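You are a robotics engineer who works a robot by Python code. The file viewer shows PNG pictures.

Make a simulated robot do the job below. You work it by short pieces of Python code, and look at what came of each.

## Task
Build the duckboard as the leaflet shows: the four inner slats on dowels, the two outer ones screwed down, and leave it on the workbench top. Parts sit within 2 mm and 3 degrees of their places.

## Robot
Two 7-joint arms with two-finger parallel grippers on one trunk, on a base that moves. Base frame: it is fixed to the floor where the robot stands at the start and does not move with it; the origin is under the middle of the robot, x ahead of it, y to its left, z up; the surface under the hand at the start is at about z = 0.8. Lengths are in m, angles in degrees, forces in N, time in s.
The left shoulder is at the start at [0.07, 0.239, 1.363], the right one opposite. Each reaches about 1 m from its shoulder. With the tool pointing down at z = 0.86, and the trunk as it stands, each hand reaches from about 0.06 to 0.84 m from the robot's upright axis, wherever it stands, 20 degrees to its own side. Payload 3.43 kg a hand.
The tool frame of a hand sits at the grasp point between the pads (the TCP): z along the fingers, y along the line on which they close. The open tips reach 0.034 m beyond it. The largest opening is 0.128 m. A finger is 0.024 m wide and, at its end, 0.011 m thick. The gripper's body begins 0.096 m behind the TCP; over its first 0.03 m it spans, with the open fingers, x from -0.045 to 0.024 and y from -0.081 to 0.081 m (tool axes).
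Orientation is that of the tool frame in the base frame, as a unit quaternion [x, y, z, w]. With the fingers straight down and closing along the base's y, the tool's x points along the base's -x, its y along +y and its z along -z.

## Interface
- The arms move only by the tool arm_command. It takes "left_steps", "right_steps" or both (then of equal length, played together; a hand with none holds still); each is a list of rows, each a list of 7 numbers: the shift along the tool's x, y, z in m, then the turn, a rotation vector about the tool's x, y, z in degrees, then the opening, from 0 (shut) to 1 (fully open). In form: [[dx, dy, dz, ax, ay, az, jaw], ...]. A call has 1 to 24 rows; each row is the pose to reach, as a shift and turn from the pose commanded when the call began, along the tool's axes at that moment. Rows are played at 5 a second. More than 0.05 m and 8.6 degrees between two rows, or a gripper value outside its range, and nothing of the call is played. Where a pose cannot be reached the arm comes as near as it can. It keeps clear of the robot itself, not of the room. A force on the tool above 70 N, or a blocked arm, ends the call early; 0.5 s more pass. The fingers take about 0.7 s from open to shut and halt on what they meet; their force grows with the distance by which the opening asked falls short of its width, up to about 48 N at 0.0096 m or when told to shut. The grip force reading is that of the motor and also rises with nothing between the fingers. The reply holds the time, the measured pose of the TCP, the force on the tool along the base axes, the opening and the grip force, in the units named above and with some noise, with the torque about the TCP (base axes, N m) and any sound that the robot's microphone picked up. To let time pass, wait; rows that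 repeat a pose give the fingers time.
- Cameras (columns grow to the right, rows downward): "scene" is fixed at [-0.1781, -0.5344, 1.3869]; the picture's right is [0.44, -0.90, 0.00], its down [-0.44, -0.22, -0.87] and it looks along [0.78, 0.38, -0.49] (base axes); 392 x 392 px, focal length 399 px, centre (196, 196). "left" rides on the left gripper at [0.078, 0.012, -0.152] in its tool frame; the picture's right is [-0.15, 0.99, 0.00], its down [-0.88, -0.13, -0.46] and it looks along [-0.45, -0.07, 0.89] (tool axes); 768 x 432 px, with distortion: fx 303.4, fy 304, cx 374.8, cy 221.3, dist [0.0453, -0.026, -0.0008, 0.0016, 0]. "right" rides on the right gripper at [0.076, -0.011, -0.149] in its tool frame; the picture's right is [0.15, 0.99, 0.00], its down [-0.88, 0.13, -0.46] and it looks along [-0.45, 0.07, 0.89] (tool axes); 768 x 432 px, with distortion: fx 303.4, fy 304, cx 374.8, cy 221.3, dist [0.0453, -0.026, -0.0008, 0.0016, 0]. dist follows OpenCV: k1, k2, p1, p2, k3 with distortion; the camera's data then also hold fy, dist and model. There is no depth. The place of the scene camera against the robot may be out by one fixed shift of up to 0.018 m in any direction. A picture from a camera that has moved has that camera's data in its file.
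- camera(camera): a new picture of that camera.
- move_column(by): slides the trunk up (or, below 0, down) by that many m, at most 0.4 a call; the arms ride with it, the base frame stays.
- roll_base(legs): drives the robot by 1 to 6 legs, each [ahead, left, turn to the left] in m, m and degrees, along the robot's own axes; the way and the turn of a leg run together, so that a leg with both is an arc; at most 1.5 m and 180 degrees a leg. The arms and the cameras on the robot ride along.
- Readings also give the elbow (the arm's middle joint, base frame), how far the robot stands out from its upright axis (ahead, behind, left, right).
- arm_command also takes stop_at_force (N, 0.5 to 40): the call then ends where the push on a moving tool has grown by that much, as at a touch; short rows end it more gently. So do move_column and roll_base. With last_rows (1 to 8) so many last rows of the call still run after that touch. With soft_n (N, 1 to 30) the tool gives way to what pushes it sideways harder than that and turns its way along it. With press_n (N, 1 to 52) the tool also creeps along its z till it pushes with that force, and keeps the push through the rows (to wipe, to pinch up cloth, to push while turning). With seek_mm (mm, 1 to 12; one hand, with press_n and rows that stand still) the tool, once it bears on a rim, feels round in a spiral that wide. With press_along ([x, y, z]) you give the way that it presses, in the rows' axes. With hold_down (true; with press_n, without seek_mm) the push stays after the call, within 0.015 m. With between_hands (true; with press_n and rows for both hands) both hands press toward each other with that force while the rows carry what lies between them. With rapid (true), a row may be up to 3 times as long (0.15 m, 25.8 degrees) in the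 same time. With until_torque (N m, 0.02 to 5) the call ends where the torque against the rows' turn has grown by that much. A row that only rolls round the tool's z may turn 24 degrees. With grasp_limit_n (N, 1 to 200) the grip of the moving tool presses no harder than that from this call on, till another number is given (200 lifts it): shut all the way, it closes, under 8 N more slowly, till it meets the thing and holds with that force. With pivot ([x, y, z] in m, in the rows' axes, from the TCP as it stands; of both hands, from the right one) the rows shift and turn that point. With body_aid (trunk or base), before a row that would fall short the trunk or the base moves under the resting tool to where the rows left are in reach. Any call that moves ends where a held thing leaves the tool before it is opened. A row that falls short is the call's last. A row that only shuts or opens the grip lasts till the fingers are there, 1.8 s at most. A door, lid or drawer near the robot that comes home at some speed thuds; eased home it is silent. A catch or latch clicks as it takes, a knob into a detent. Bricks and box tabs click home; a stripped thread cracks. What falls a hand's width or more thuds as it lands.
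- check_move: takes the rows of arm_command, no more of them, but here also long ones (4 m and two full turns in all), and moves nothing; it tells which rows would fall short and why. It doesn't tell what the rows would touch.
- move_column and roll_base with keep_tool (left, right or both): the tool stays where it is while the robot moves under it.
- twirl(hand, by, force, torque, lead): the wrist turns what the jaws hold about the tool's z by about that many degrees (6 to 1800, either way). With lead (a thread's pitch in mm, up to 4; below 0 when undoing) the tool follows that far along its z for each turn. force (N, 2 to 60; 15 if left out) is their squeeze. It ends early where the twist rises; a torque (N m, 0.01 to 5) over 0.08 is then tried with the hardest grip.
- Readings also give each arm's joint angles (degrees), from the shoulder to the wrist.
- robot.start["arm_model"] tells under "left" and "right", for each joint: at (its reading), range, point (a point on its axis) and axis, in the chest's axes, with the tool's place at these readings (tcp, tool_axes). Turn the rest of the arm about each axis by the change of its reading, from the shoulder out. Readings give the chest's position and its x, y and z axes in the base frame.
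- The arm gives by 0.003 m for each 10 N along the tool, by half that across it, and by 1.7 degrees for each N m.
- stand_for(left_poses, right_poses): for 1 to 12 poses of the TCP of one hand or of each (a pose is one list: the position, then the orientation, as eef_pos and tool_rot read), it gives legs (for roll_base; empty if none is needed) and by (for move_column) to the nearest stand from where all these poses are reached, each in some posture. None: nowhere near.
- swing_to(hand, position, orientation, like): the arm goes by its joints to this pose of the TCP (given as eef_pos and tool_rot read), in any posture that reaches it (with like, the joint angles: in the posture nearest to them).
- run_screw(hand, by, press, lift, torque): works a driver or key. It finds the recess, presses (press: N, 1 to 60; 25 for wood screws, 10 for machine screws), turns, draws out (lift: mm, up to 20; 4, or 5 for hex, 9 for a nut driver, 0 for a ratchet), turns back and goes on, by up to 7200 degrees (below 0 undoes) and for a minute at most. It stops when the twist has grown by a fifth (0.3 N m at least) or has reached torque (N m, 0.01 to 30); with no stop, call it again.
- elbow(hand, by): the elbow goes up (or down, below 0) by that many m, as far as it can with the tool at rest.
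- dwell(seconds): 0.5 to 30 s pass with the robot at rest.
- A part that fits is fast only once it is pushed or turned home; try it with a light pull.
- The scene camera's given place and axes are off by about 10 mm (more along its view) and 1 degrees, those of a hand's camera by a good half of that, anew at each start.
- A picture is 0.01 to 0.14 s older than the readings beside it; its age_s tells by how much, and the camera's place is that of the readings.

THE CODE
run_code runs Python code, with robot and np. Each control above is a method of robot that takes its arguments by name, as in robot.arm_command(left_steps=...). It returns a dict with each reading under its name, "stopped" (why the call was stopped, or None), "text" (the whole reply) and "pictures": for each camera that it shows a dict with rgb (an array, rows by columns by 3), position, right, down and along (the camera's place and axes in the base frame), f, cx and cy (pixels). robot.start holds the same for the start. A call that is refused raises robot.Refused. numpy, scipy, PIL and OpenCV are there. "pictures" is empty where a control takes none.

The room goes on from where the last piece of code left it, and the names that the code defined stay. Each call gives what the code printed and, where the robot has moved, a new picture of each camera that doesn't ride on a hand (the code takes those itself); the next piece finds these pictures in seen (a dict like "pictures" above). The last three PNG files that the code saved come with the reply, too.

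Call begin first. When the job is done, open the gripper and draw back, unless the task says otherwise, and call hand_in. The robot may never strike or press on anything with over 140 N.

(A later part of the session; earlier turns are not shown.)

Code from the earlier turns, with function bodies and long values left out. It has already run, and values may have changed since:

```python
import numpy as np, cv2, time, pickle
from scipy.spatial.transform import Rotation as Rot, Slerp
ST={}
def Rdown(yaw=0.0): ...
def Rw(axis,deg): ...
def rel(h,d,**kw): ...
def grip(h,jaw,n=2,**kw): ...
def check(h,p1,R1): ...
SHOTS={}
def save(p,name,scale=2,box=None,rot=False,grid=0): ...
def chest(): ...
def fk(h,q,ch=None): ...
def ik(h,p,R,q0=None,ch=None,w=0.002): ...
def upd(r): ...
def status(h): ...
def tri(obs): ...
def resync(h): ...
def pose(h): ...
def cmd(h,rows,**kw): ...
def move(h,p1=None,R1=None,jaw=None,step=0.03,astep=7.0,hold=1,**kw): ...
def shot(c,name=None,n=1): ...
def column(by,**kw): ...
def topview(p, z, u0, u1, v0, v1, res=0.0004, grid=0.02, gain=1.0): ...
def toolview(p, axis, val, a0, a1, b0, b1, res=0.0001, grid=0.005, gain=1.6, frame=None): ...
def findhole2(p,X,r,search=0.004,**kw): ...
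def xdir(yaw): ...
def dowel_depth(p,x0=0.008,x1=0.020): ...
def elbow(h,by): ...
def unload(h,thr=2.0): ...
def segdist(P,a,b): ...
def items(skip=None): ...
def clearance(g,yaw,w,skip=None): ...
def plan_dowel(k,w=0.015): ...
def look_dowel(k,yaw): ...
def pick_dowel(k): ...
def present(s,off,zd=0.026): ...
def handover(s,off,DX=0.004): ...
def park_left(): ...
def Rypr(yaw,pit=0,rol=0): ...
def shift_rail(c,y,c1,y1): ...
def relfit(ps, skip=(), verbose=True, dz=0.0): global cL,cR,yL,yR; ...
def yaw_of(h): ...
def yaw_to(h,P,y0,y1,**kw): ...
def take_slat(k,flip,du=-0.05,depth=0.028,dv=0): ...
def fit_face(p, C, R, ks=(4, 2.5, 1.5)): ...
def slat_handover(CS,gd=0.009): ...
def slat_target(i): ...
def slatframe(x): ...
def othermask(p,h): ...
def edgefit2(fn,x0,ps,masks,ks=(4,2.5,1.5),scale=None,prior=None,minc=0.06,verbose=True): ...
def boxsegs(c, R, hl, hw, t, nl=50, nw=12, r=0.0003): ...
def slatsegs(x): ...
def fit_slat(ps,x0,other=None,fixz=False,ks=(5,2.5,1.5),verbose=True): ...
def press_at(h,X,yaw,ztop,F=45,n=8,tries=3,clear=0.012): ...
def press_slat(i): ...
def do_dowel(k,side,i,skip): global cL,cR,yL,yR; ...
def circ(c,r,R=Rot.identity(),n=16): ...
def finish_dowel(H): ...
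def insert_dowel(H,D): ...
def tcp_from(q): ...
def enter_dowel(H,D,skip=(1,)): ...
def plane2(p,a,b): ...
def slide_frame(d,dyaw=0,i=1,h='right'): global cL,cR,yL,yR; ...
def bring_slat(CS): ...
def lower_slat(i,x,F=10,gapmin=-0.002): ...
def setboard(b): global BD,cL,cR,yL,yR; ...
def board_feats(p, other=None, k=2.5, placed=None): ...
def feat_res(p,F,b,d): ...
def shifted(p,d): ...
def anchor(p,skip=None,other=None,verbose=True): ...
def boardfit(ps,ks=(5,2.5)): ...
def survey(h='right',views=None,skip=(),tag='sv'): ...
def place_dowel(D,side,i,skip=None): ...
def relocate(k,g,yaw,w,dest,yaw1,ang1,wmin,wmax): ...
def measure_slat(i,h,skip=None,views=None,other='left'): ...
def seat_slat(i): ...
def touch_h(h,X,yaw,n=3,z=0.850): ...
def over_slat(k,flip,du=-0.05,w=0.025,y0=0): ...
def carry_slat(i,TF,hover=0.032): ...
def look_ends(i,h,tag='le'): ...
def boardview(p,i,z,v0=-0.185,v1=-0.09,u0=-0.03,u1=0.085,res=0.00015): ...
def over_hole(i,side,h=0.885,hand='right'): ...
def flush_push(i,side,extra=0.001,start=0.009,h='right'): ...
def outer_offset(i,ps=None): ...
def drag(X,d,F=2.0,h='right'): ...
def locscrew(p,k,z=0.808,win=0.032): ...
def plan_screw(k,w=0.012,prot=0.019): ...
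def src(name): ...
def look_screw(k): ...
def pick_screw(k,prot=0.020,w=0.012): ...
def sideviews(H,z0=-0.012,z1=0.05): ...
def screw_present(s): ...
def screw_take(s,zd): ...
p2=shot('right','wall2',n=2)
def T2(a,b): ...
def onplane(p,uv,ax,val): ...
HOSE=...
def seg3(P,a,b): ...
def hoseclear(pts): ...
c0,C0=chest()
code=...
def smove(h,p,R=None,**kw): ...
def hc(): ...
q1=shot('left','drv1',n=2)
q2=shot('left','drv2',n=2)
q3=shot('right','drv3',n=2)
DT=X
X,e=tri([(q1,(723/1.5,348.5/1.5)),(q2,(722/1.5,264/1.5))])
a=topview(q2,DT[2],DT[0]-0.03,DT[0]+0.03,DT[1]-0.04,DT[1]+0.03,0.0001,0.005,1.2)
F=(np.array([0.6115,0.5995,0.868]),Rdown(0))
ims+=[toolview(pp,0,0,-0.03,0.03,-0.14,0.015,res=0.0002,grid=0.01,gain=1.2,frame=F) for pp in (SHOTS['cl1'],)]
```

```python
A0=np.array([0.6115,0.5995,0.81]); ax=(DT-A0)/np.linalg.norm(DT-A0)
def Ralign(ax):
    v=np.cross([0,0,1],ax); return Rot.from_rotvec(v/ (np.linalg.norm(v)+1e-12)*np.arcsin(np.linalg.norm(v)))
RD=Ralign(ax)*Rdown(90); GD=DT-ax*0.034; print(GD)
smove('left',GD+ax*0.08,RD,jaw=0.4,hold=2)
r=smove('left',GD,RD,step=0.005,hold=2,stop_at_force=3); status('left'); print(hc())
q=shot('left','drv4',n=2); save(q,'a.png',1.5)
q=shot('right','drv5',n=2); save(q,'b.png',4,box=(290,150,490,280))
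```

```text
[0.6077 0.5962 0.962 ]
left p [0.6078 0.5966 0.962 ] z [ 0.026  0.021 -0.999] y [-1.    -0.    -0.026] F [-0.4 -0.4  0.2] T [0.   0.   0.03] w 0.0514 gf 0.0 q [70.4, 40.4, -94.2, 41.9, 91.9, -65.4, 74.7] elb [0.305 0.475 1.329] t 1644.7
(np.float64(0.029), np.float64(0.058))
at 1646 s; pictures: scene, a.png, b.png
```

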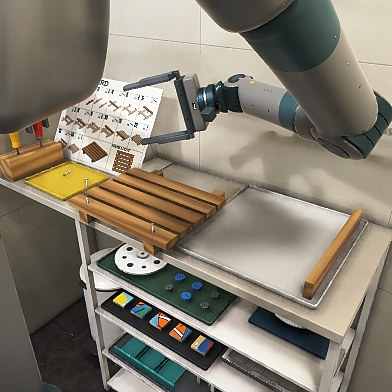

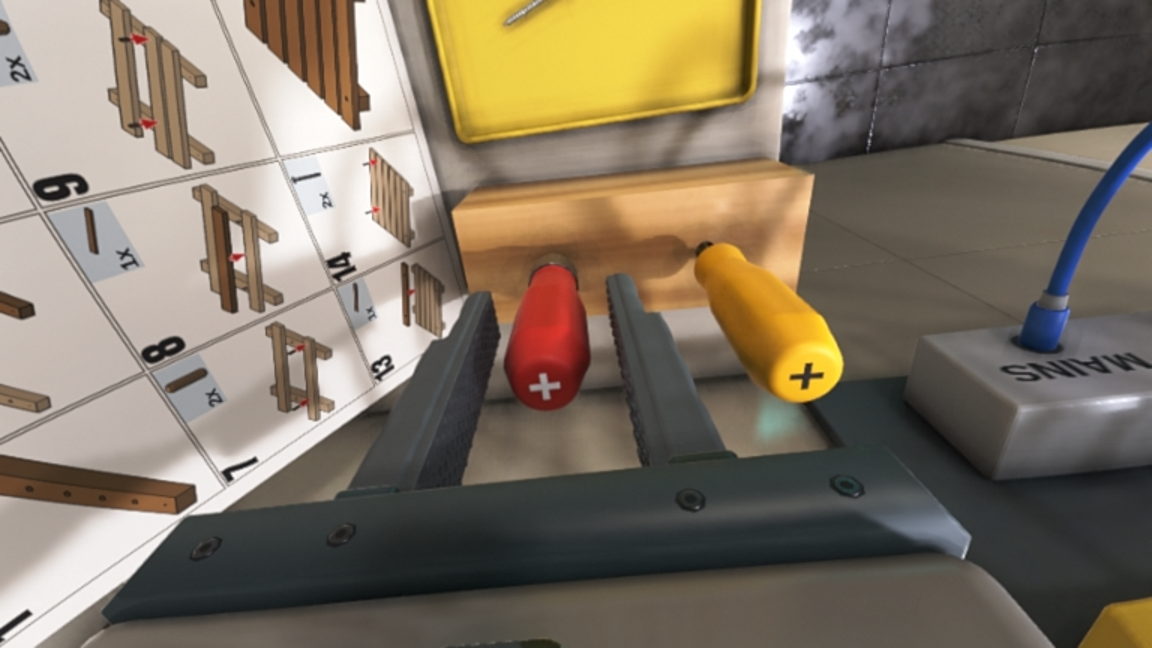

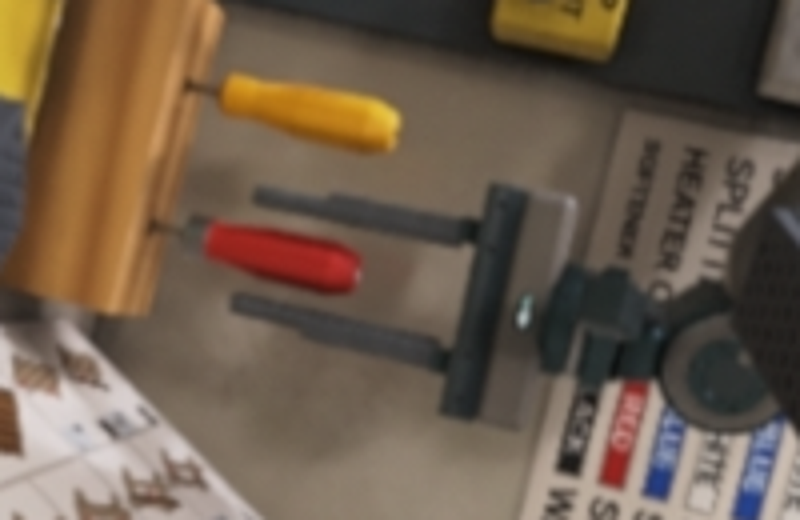

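```python
X,e=tri([(SHOTS['drv4'],(544/1.5,386/1.5)),(q1,(574/1.5,357/1.5)),(q2,(559/1.5,274/1.5)),(SHOTS['cl5'],(1124/1.5,291/1.5))]); print(X,e, 'in tool',pose('left')[1].inv().apply(X-pose('left')[0]))
grip('left',0.25,n=2,grasp_limit_n=200)
grip('left',0.0,n=5,grasp_limit_n=200); status('left')
DRV_HOME=pose('left')
a=toolview(shot('left','drv6',n=2),2,-0.034,-0.03,0.04,-0.03,0.03,gain=1.2); save(a,'a.png',1)
r=smove('left',pose('left')[0]+ax*0.03,pose('left')[1],step=0.004,stop_at_force=8); status('left')
if not r['stopped']:
    r=smove('left',pose('left')[0]+ax*0.07,pose('left')[1],step=0.006,stop_at_force=8,hold=2); status('left')
q=shot('right','drv7',n=2); save(q,'b.png',4,box=(290,150,490,280))
```

```text
[0.607  0.5954 0.996 ] [array([0.96, 0.12]), array([ 0.1 , -0.23]), array([-0.52,  0.21]), array([-0.14,  0.26])] in tool [ 0.0005 -0.0001 -0.034 ]
left p [0.6078 0.5966 0.962 ] z [ 0.026  0.021 -0.999] y [-1.    -0.    -0.026] F [ 0.3 -0.2  0.9] T [ 0.   -0.01 -0.02] w 0.0308 gf 48.5 q [70.5, 40.2, -94.4, 41.6, 91.7, -65.7, 74.8] elb [0.305 0.473 1.33 ] t 1647.9
left p [0.6072 0.5961 0.9922] z [ 0.024  0.022 -0.999] y [-1.    -0.    -0.024] F [ 0.7  1.4 -1. ] T [0.15 0.03 0.  ] w 0.0308 gf 47.6 q [73.0, 42.8, -94.3, 47.3, 90.1, -68.0, 78.1] elb [0.297 0.488 1.346] t 1650.9
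left p [0.6053 0.5946 1.0625] z [ 0.025  0.022 -0.999] y [-1.    -0.    -0.025] F [-0.6 -0.8 -1.4] T [-0.01 -0.   -0.04] w 0.0308 gf 48.2 q [79.7, 47.4, -95.4, 56.1, 90.4, -73.5, 82.1] elb [0.276 0.509 1.387] t 1654.4
at 1655 s; pictures: scene, a.png, b.png
```

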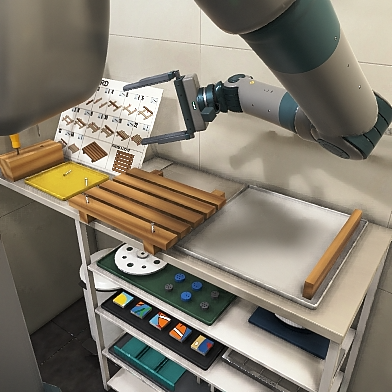

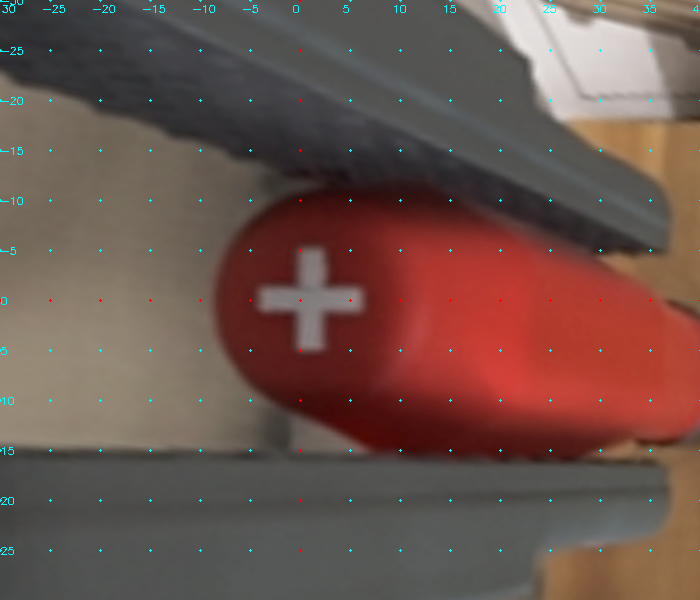

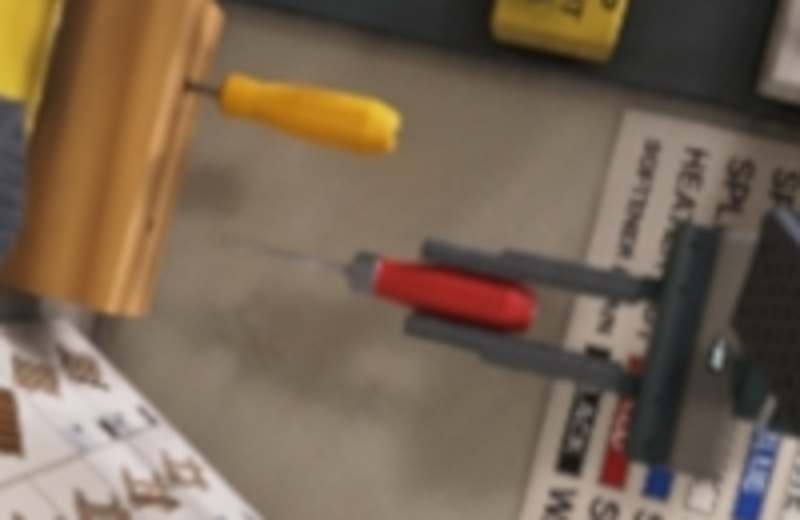

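```python
smove('right',[0.52,0.03,1.05],Rw('z',10)*Rw('x',70)*Rdown(0)); 
RRo=Rw('x',65)*Rdown(0)
smove('right',[0.52,0.13,0.96],RRo,jaw=0.8,hold=2); status('right')
smove('left',[0.58,0.48,1.09],Rdown(90)); 
DV=[]
for yaw in (90,0,-90):
    smove('left',[0.53,0.21,1.09],Rdown(yaw),hold=3)
    q=shot('right','dv%d'%yaw,n=3); DV.append((q,pose('left')))
status('left')
ims=[toolview(q,1,0,-0.02,0.02,0.05,0.17,res=0.00015,gain=1.1,frame=(P[0],Rdown(0))) for q,P in DV]
save(np.hstack(ims),'a.png',1.2); save(q,'b.png',1.5)
```

```text
right p [0.5199 0.129  0.9607] z [-0.     0.906 -0.424] y [-0.     0.424  0.906] F [-0.1 -0.7  0.5] T [-0.03  0.02  0.01] w 0.1038 gf 0.1 q [29.5, 26.7, -69.7, 100.9, -126.1, 23.6, -109.3] elb [ 0.45  -0.417  1.107] t 1658.7
left p [0.5294 0.2097 1.0902] z [-0.     0.001 -1.   ] y [ 1.     0.001 -0.   ] F [-0.4 -0.9 -1.4] T [0.03 0.   0.03] w 0.0308 gf 47.9 q [91.0, 37.5, -110.7, 114.2, 81.9, -71.5, -29.1] elb [0.339 0.469 1.439] t 1672.3
at 1672 s; pictures: scene, a.png, b.png
```

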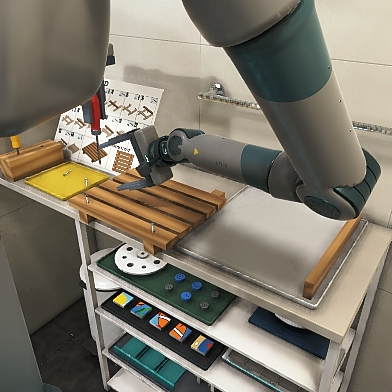

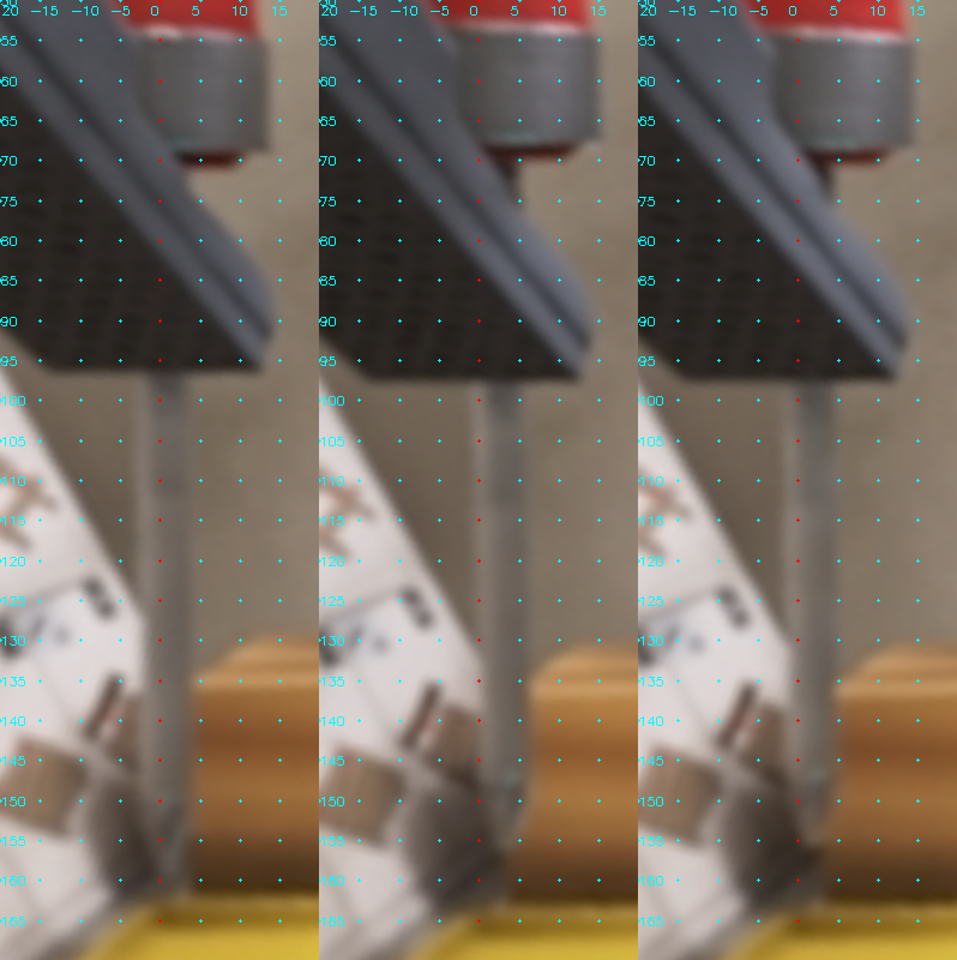

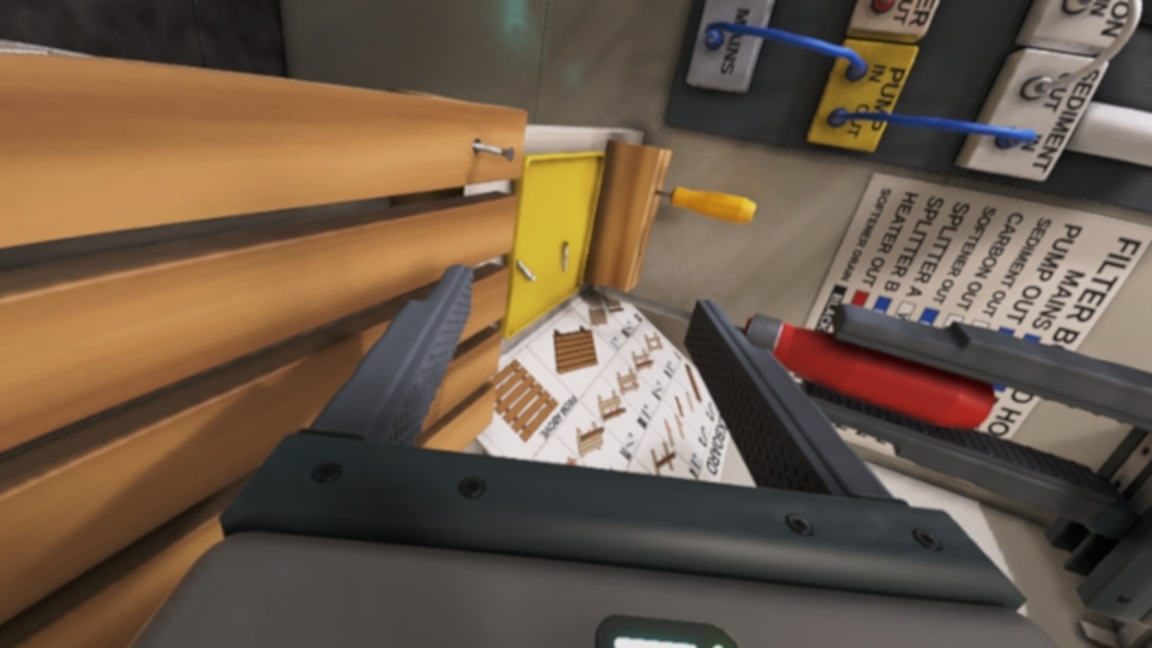

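```python
DTIP=np.array([0.0016,-0.0005,0.160])
HS=np.array([0.4657,0.2073,0.8723])
smove('left',[0.53,0.24,1.09],Rdown(0))
smove('right',[0.48,0.08,0.95],Rw('x',55)*Rdown(0),jaw=0.6); smove('right',[0.475,0.13,0.915],Rw('x',55)*Rdown(0),jaw=0.6,hold=2); status('right')
smove('left',HS+[0,0,0.035]-Rdown(0).apply(DTIP),Rdown(0),hold=1)
smove('left',HS+[0,0,0.010]-Rdown(0).apply(DTIP),Rdown(0),step=0.005,hold=3,stop_at_force=3); status('left'); print(hc())
code='''
def drvviews(H,z0=-0.03,z1=0.035):
    pl=shot('left','dl',n=3); pr=shot('right','dr',n=3)
    F=(np.array(H),Rdown(0)); Fl=(np.array(H),Rdown(yawof(pose('left')[1])))
    a=toolview(pr,1,0,-0.02,0.02,-z1,-z0,gain=1.3,frame=F); b=toolview(pl,0,0,-0.02,0.02,-z1,-z0,gain=1.3,frame=Fl)
    c=topview(pl,H[2],H[0]-0.03,H[0]-0.03+(z1-z0),H[1]-0.02,H[1]+0.02,0.0001,0.005,1.3)
    n=min(len(a),len(b),len(c))
    return np.hstack([a[:n],b[:n],c[:n]]),pl,pr
def yawof(R):
    x=R.apply([-1,0,0]); return np.degrees(np.arctan2(x[1],x[0]))
'''
open('lib43.py','a').write(code); exec(code)
im,pl,pr=drvviews(HS); save(im,'a.png',1.2); save(pl,'b.png',1.5); save(pr,'c.png',1.5)
```

```text
right p [0.4748 0.1297 0.915 ] z [-0.001  0.82  -0.573] y [0.    0.573 0.82 ] F [ 0.6 -0.5  0.2] T [-0.05 -0.01  0.01] w 0.0786 gf 0.2 q [23.9, 22.5, -67.8, 101.8, -139.7, 35.6, -101.9] elb [ 0.415 -0.398  1.08 ] t 1678.2
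left p [0.4671 0.2077 1.0424] z [-0.     0.001 -1.   ] y [-0.001  1.     0.001] F [-0.4 -0.4 -1.4] T [0.04 0.01 0.01] w 0.0308 gf 48.4 q [82.0, 42.0, -108.7, 122.4, 71.1, -73.3, 67.3] elb [0.31  0.487 1.391] t 1681.9
(np.float64(0.118), np.float64(0.123))
at 1683 s; pictures: scene, a.png, b.png, c.png
```

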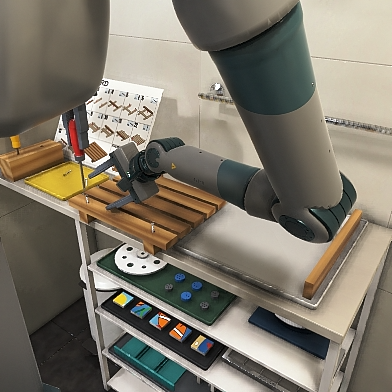

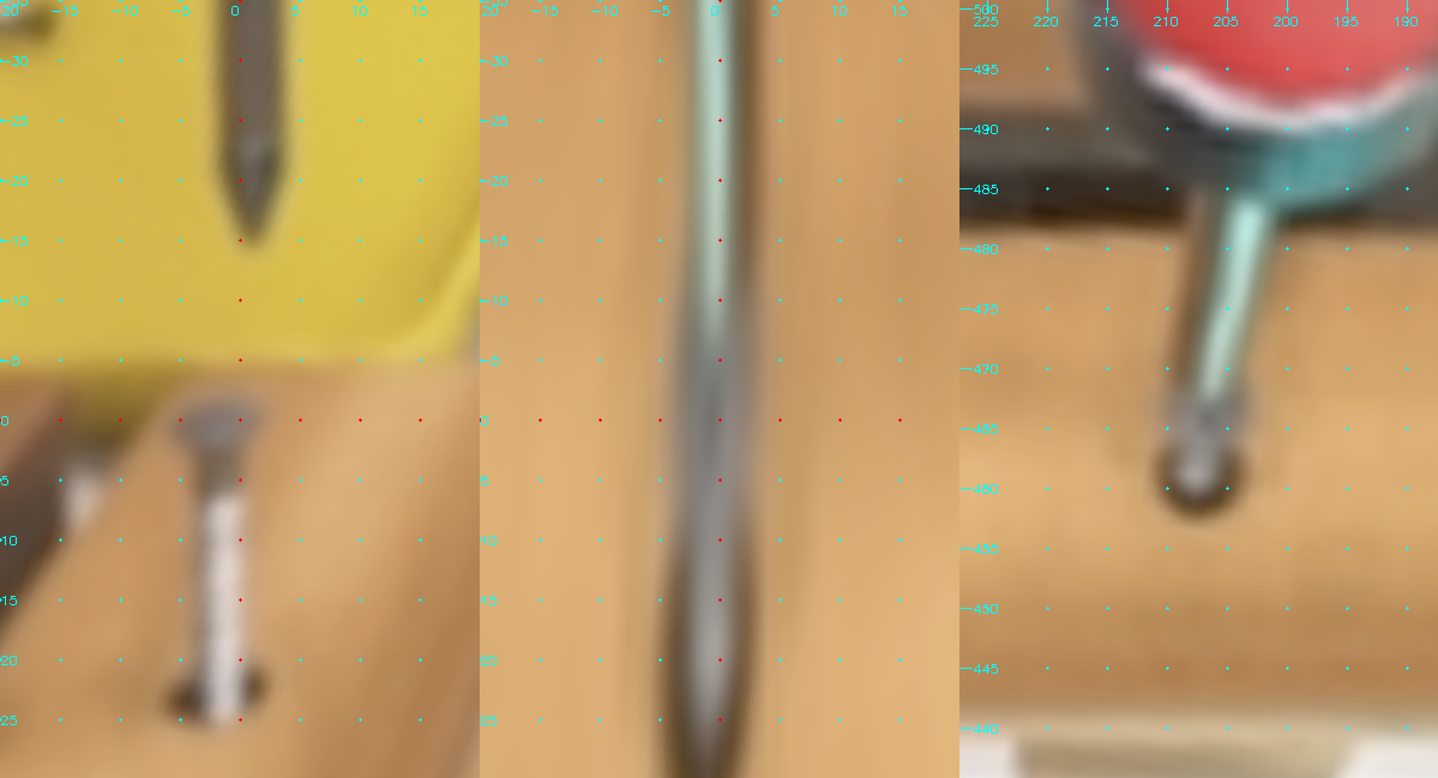

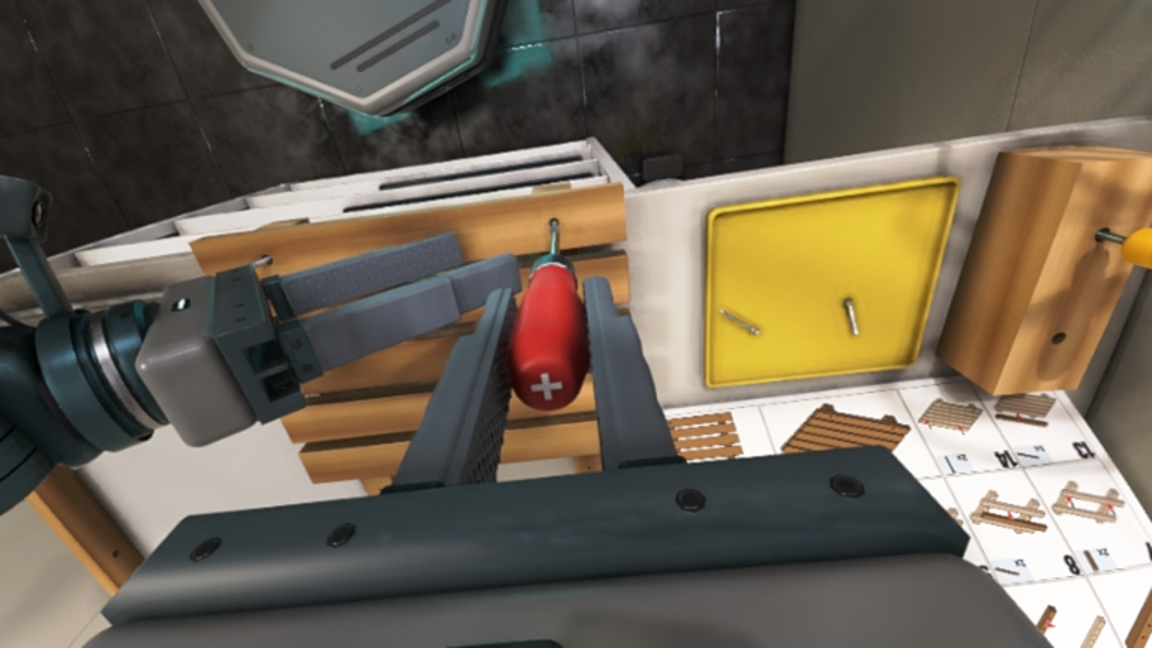

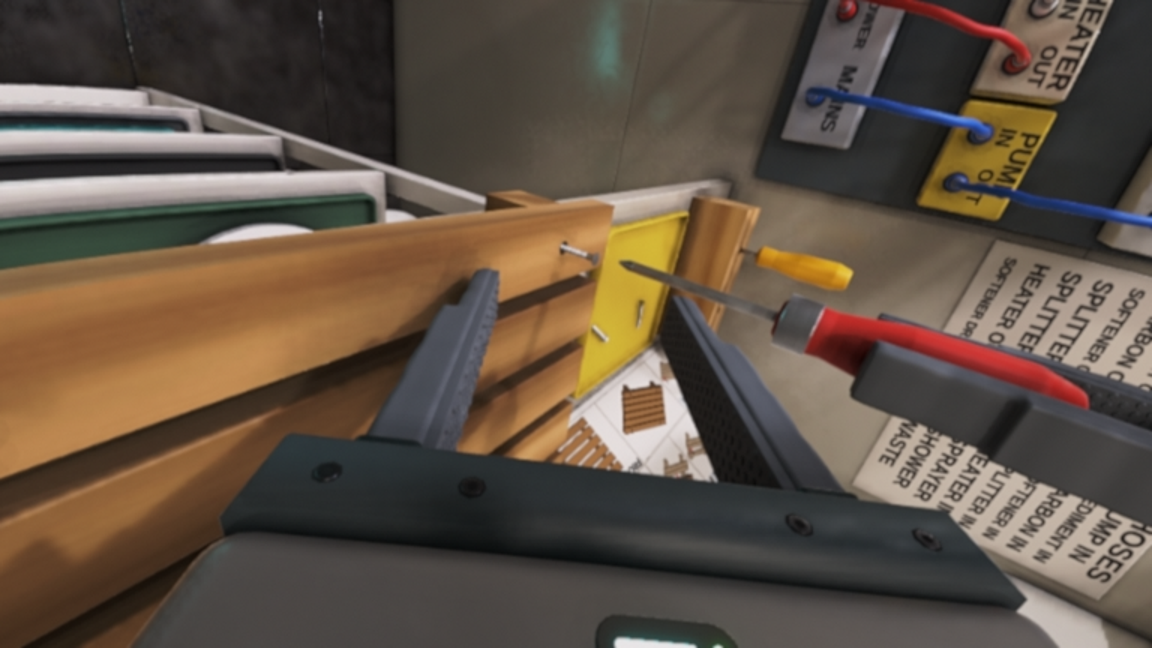

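```python
DTIP=np.array([0.0016,-0.0002,0.156])
rel('right',[0,-0.012,0.003],hold=1)
rel('left',[0.0028,-0.0006,-0.008],step=0.003,hold=3,stop_at_force=3)
im,pl,pr=drvviews(HS); save(im,'a.png',1.2); status('left')
```

```text
left p [0.4697 0.2069 1.0347] z [-0.     0.001 -1.   ] y [-0.001  1.     0.001] F [ 0.  -0.3 -1.2] T [-0.02  0.02 -0.02] w 0.0308 gf 48.1 q [81.1, 41.7, -108.9, 121.4, 70.4, -72.8, 66.9] elb [0.309 0.486 1.382] t 1686.3
at 1686 s; pictures: scene, a.png
```

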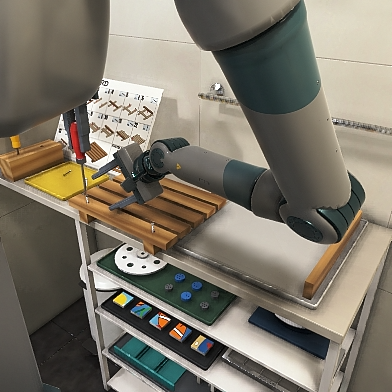

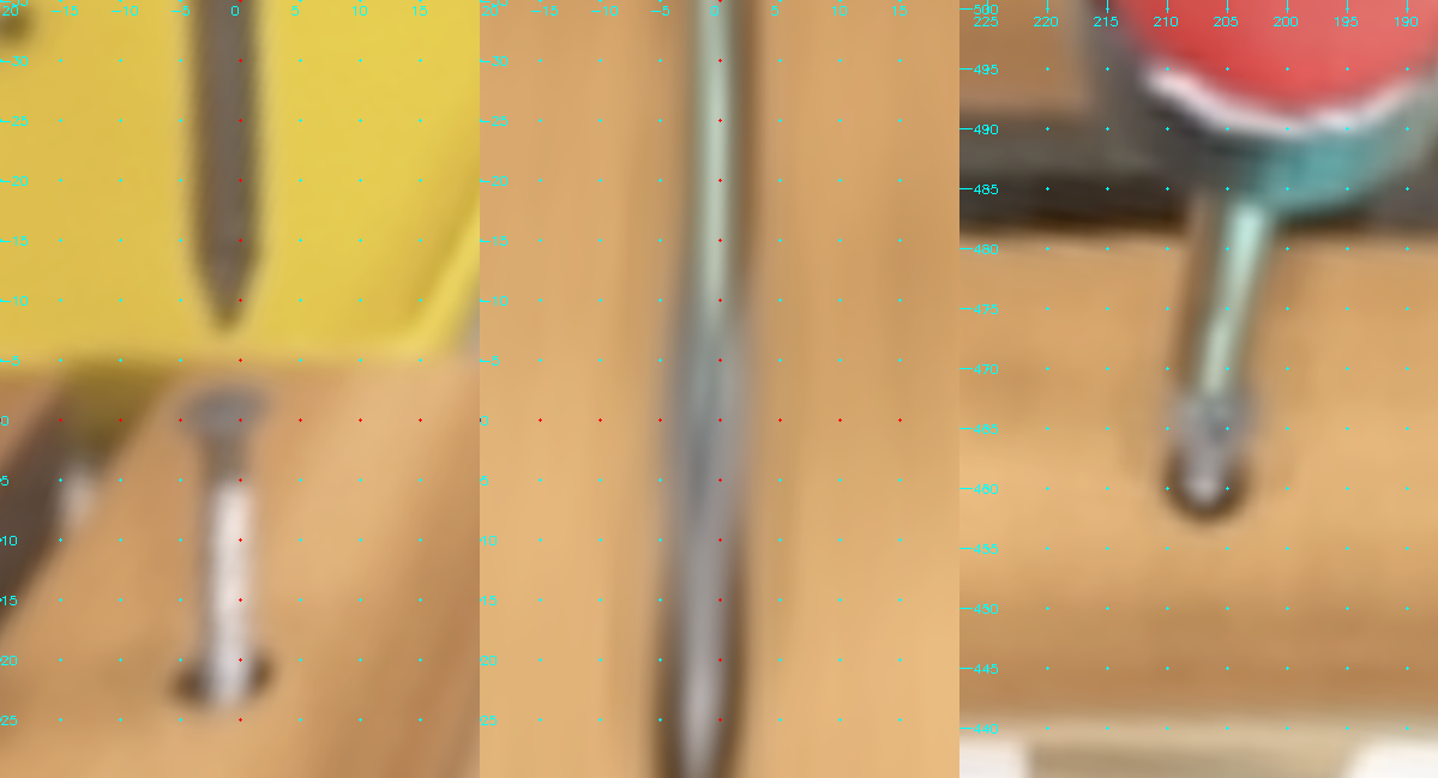

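```python
rel('left',[0,-0.0007,0],hold=2)
RH=Rw('x',30)*Rdown(0)
smove('right',[0.475,0.07,0.94],RH,jaw=0.0,hold=2); grip('right',0.0,n=1,grasp_limit_n=200)
smove('right',[0.469,0.055,0.893],RH,step=0.012,hold=2)
r=smove('right',[0.469,0.055,0.880],RH,step=0.001,stop_at_force=2); status('right')
dn=list(map(float,RH.inv().apply([0,0,-1])))
r=cmd('right',[[0,0,0,0,0,0,0]]*8,press_n=15,press_along=dn,hold_down=True); print(r['text'][:600]); status('right')
im,pl,pr=drvviews(HS); save(im,'a.png',1.2); save(pr,'b.png',1.5); status('right')
```

```text
STOPPED right stopped in row 11 (right hand): the force on the tool changed by as much as was asked; the commanded pose now lies on the row's line, as far along as the tool got
right p [0.4673 0.055  0.8841] z [ 0.     0.498 -0.867] y [0.002 0.867 0.498] F [-0.6  0.1  0. ] T [ 0.01 -0.01  0.  ] w 0.0 gf 34.5 q [27.7, 23.9, -70.8, 108.1, -145.6, 64.3, -91.3] elb [ 0.44  -0.404  1.093] t 1694.0
clock: 1695.7
left_eef_pos: [0.4952, 0.1303, 1.0353]
left_tool_rot: [0.077, 0.997, 0.001, 0.0]
left_wrist_force: [-0.7, 0.1, -1.4]
left_mean force: [0.07, -0.07, -0.89]
left_wrist_torque: [0.01, 0.02, -0.03]
left_width: 0.0308
left_gripper_force: 47.5
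left_joint angles: [81.1, 41.6, -108.9, 121.2, 70.4, -72.8, 66.8]
left_elbow: [0.3834, 0.4302, 1.3827]
right_eef_pos: [0.4701, -0.019, 0.8839]
right_tool_rot: [0.077, 0.962, 0.262, 0.021]
right_wrist_force: [-1.3, -2.0, 14.7]
right_mean force: [-1.81, -2.23, 14.13]
right_still pressing with: 15
right_wrist_torque: [0.05, 0.09, -0.01]
right_width:
right p [0.4673 0.0548 0.8839] z [ 0.001  0.507 -0.862] y [0.002 0.862 0.507] F [-1.  -2.2 14.7] T [ 0.04  0.1  -0.01] w 0.0 gf 34.3 q [27.6, 24.0, -70.7, 107.8, -145.3, 63.6, -91.6] elb [ 0.439 -0.402  1.091] t 1695.7
right p [0.4673 0.0548 0.8839] z [ 0.001  0.507 -0.862] y [0.002 0.862 0.507] F [-1.  -2.5 14.6] T [ 0.05  0.06 -0.02] w 0.0 gf 34.9 q [27.6, 24.0, -70.7, 107.8, -145.3, 63.6, -91.6] elb [ 0.439 -0.402  1.091] t 1696.8
at 1697 s; pictures: scene, a.png, b.png
```

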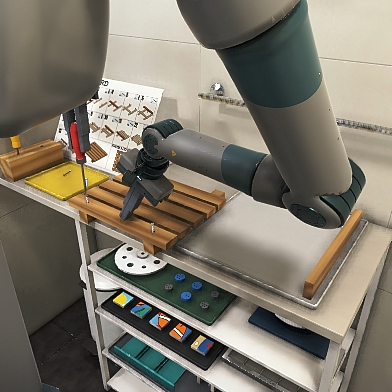

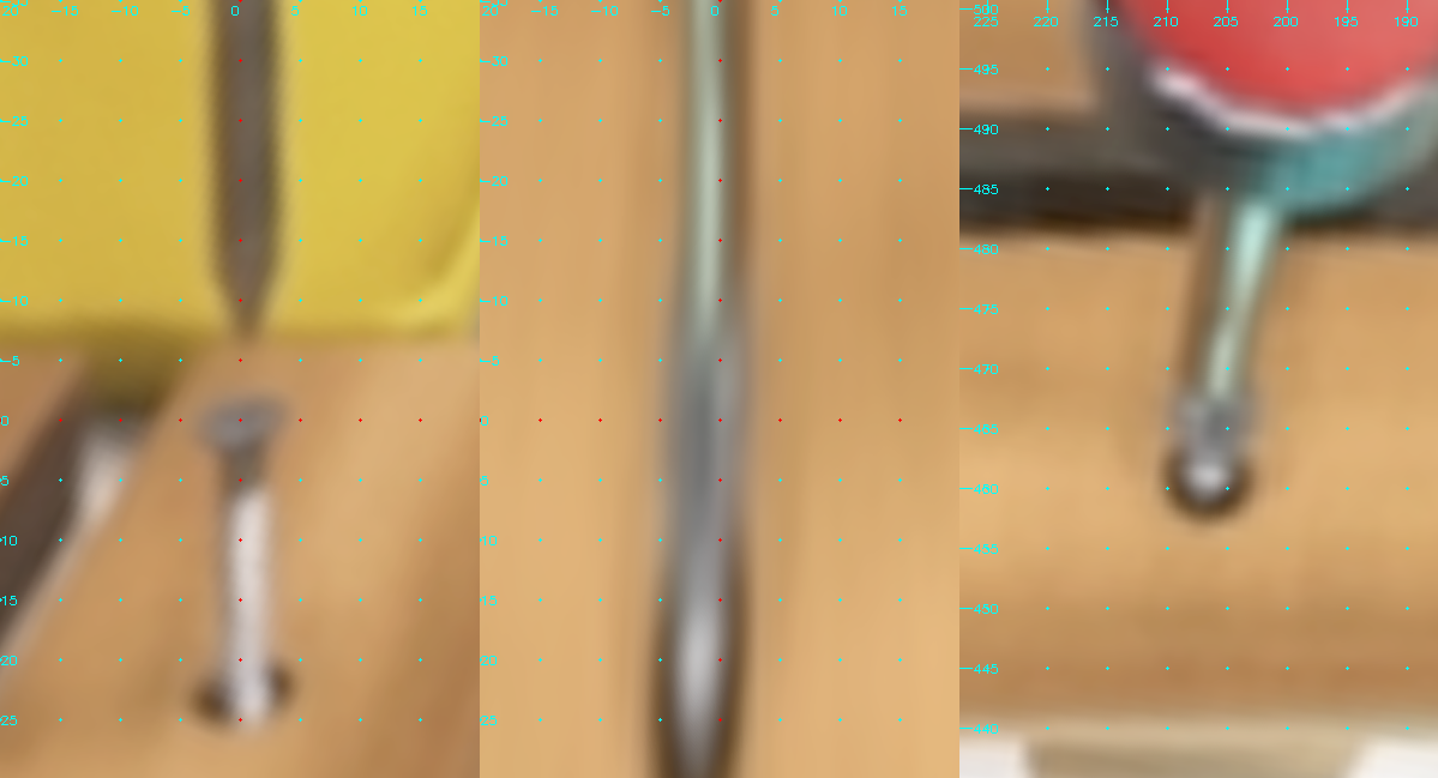

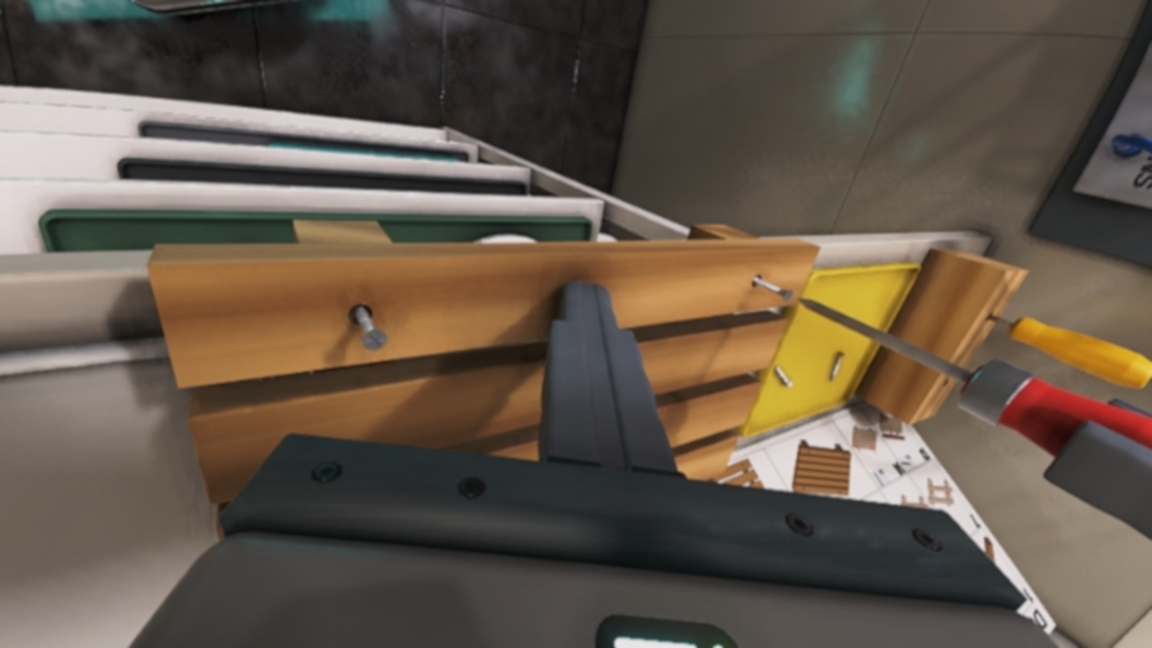

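```python
code='''
def rs(h='left',**kw):
    r=robot.run_screw(hand=h,**kw); upd(r); resync(h)
    for l in r['text'].split('\\n'):
        if not l.startswith(('left_','right_','chest','stands','base')) or 'press' in l: print(l)
    print('stopped:',r['stopped']); status('left'); status('right'); return r
'''
open('lib43.py','a').write(code); exec(code)
P_before=pose('left')
r=rs(by=720,press=25,lift=0)
im,pl,pr=drvviews(HS); save(im,'a.png',1.2); save(pr,'b.png',1.5)
```

```text
clock: 1746.6
right_still pressing with: 15
trunk travel left (down, up): [-0.926, 0.014]
robot x, y, heading: [0.0517, -0.1223, 8.3]
stops so far: 2
turned: 718.0
stopped: None
left p [0.4655 0.2059 1.0232] z [-0.009 -0.009 -1.   ] y [ 0.625 -0.781  0.001] F [ 1.2 -0.7  3.9] T [-0.03 -0.18  0.04] w 0.0308 gf 48.0 q [72.0, 43.1, -98.9, 120.4, 68.1, -78.6, -77.9] elb [0.291 0.486 1.338] t 1746.6
right p [0.4673 0.0548 0.8839] z [ 0.001  0.507 -0.862] y [0.002 0.862 0.507] F [-1.6 -1.8 15.6] T [0.08 0.08 0.  ] w 0.0 gf 34.3 q [27.7, 23.9, -70.8, 107.7, -145.3, 63.4, -91.7] elb [ 0.44  -0.405  1.092] t 1746.6
at 1748 s; pictures: scene, a.png, b.png
```

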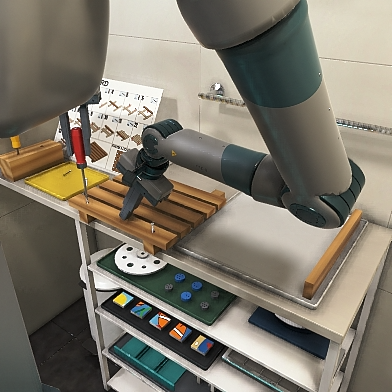

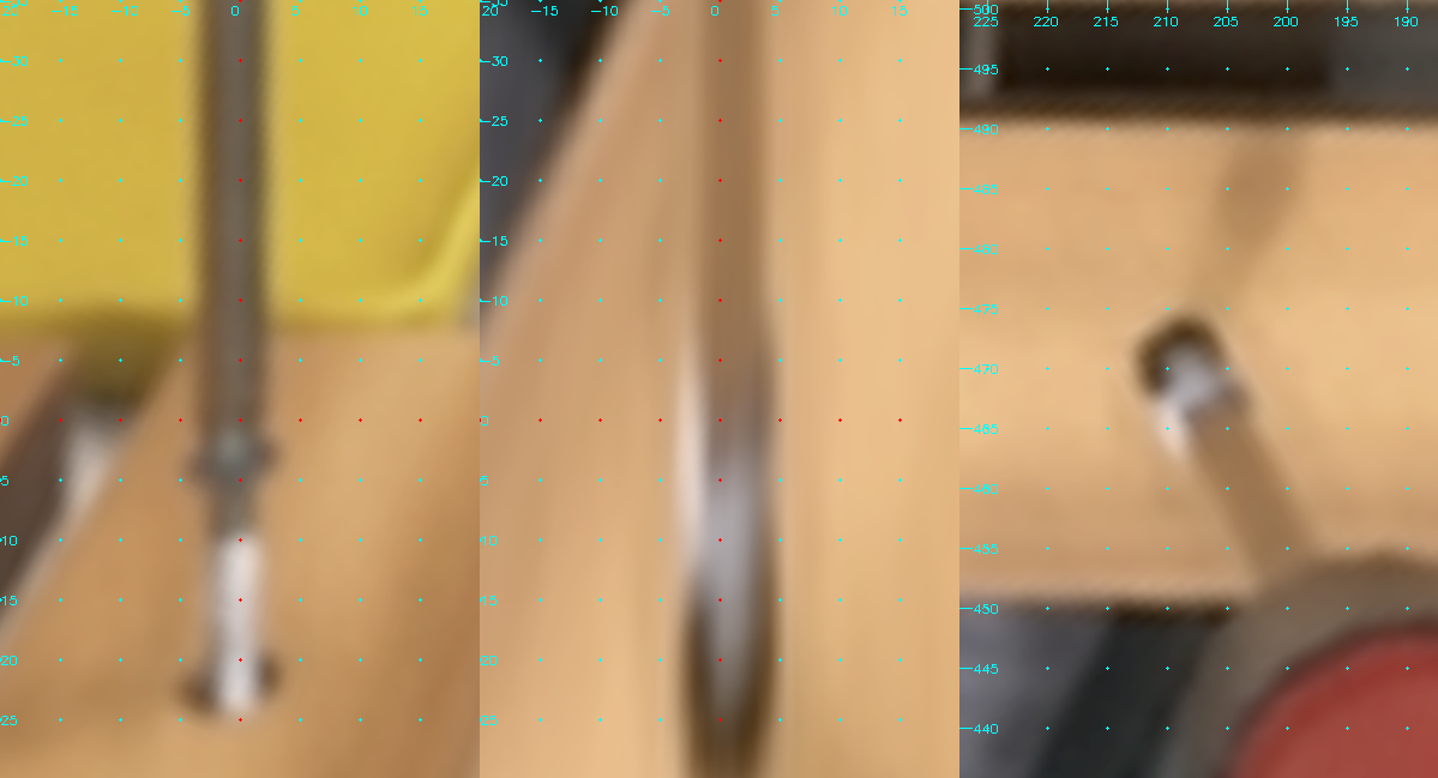

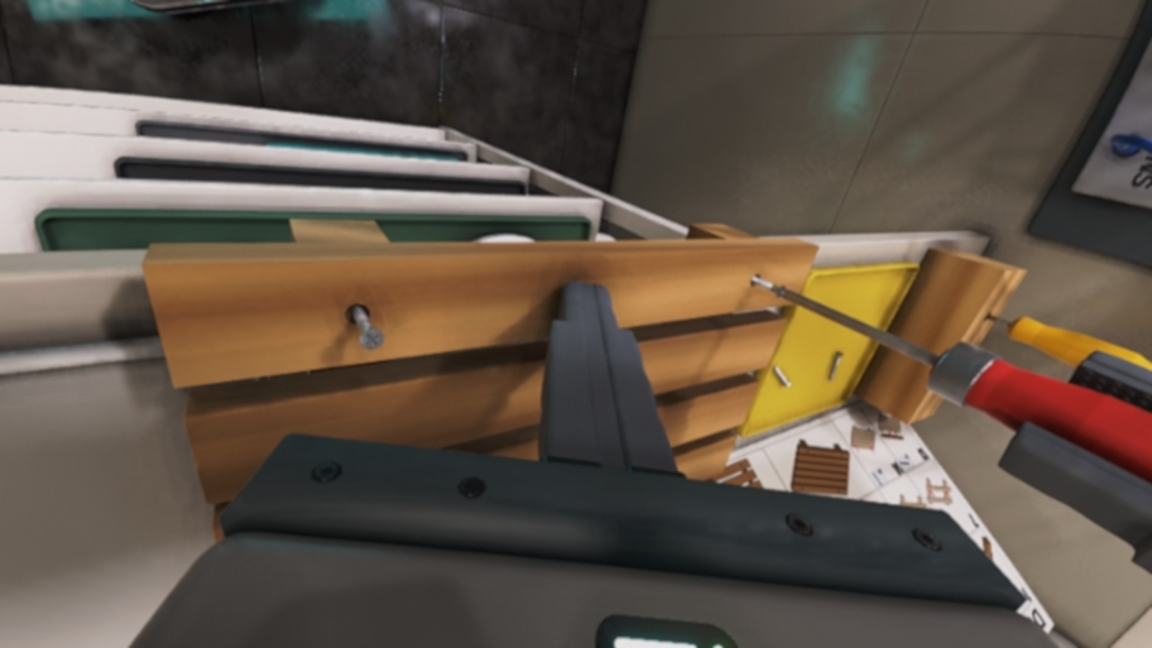

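```python
r=rs(by=3000,press=25,lift=0)
im,pl,pr=drvviews(HS); save(im,'a.png',1.0)
```

```text
clock: 1792.8
right_still pressing with: 15
trunk travel left (down, up): [-0.926, 0.014]
robot x, y, heading: [0.0517, -0.1223, 8.3]
stops so far: 2
turned: 930.0
stopped: None
left p [0.464  0.2069 1.0183] z [-0.002 -0.02  -1.   ] y [ 0.818 -0.575  0.01 ] F [ 0.8 -0.4  5.4] T [-0.03 -0.18  0.  ] w 0.0308 gf 48.3 q [59.1, 43.6, -82.9, 120.3, 64.1, -87.8, -66.5] elb [0.262 0.482 1.28 ] t 1792.8
right p [0.4673 0.0548 0.8839] z [ 0.001  0.507 -0.862] y [0.002 0.862 0.507] F [ 0.9  0.6 15.6] T [ 0.13  0.07 -0.02] w 0.0 gf 34.5 q [27.7, 23.9, -70.8, 107.7, -145.4, 63.3, -91.6] elb [ 0.439 -0.4    1.094] t 1792.8
at 1794 s; pictures: scene, a.png
```

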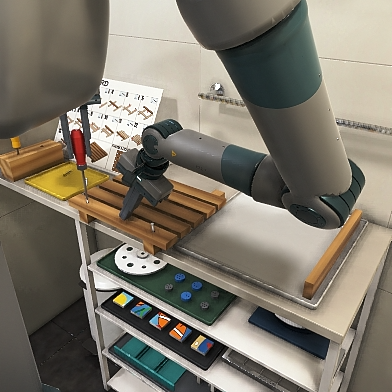

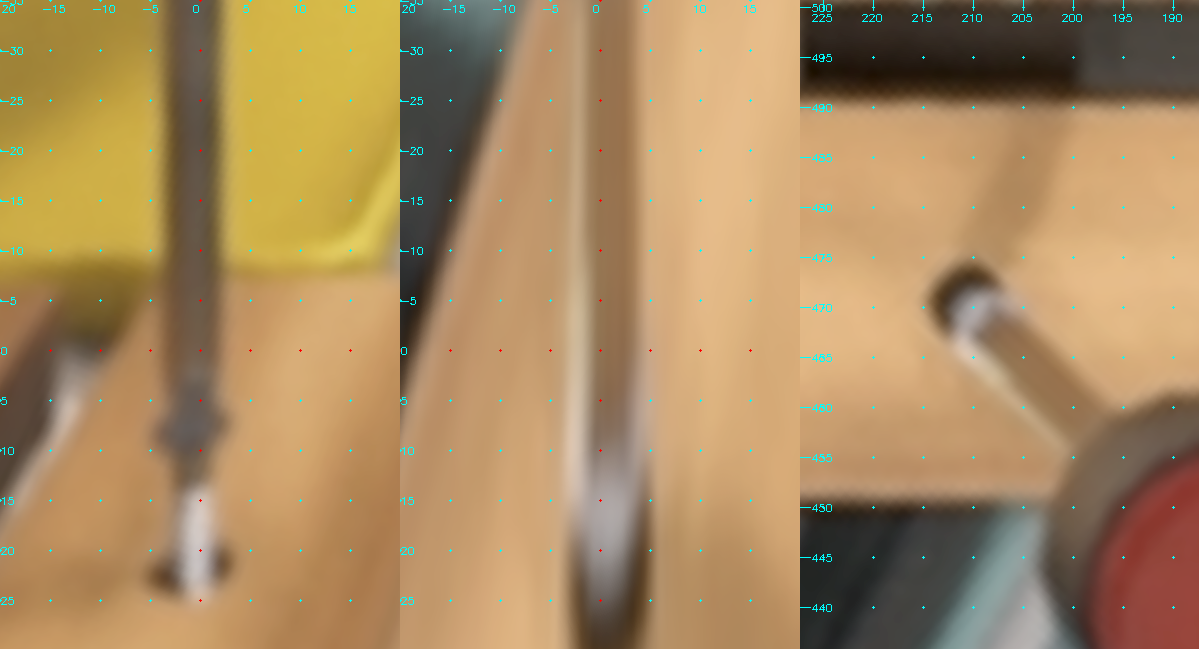

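```python
print(hc()); elbow('left',0.10); resync('left'); status('left'); print(hc())
for i in range(2):
    r=rs(by=3000,press=25,lift=0); print(hc())
    if r['stopped']: break
    if ST['left_elbow'][2]<1.33: elbow('left',1.39-ST['left_elbow'][2]); resync('left')
im,pl,pr=drvviews(HS); save(im,'a.png',1.0)
```

```text
(np.float64(0.041), np.float64(0.137))
elbow None [0.2959 0.4884 1.3515]
left p [0.4646 0.2065 1.0183] z [-0.007 -0.016 -1.   ] y [ 0.818 -0.575  0.004] F [-0.2 -0.   6.7] T [ 0.01 -0.02  0.  ] w 0.0308 gf 48.2 q [75.4, 42.6, -104.1, 120.0, 68.7, -74.6, -60.7] elb [0.296 0.488 1.352] t 1795.2
(np.float64(0.092), np.float64(0.125))
clock: 1846.8
right_still pressing with: 15
trunk travel left (down, up): [-0.926, 0.014]
robot x, y, heading: [0.0517, -0.1223, 8.3]
stops so far: 2
turned: 1079.0
stopped: None
left p [0.4644 0.206  1.0125] z [ 0.005 -0.017 -1.   ] y [ 0.966 -0.26   0.009] F [ 1.7 -0.   3.5] T [-0.06 -0.22  0.  ] w 0.0308 gf 47.6 q [56.2, 43.2, -80.0, 120.2, 62.4, -89.3, -47.4] elb [0.256 0.48  1.266] t 1846.8
right p [0.4673 0.0548 0.8839] z [ 0.001  0.507 -0.862] y [0.002 0.862 0.507] F [-0.1  0.4 15.1] T [0.12 0.09 0.01] w 0.0 gf 34.3 q [27.7, 23.9, -70.8, 107.7, -145.4, 63.2, -91.7] elb [ 0.439 -0.403  1.091] t 1846.8
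(np.float64(0.043), np.float64(0.134))
elbow None [0.3058 0.4841 1.3673]
clock: 1895.3
right_still pressing with: 15
trunk travel left (down, up): [-0.926, 0.014]
robot x, y, heading: [0.0517, -0.1223, 8.2]
stops so far: 2
turned: 968.0
stopped: None
left p [0.4638 0.2068 1.0078] z [ 0.015 -0.017 -1.   ] y [0.997 0.076 0.013] F [ 1.6 -0.   4.4] T [ 0.03 -0.23  0.01] w 0.0308 gf 48.3 q [55.3, 43.3, -79.7, 120.3, 61.2, -89.0, -27.9] elb [0.255 0.478 1.259] t 1895.3
right p [0.4673 0.0548 0.8839] z [ 0.001  0.507 -0.862] y [0.002 0.862 0.507] F [-2.   0.5 14.6] T [0.14 0.05 0.  ] w 0.0 gf 34.1 q [27.7, 23.9, -70.7, 107.7, -145.3, 63.2, -91.7] elb [ 0.439 -0.403  1.09 ] t 1895.3
(np.float64(0.04), np.float64(0.134))
elbow None [0.3143 0.4816 1.3842]
at 1898 s; pictures: scene, a.png
```

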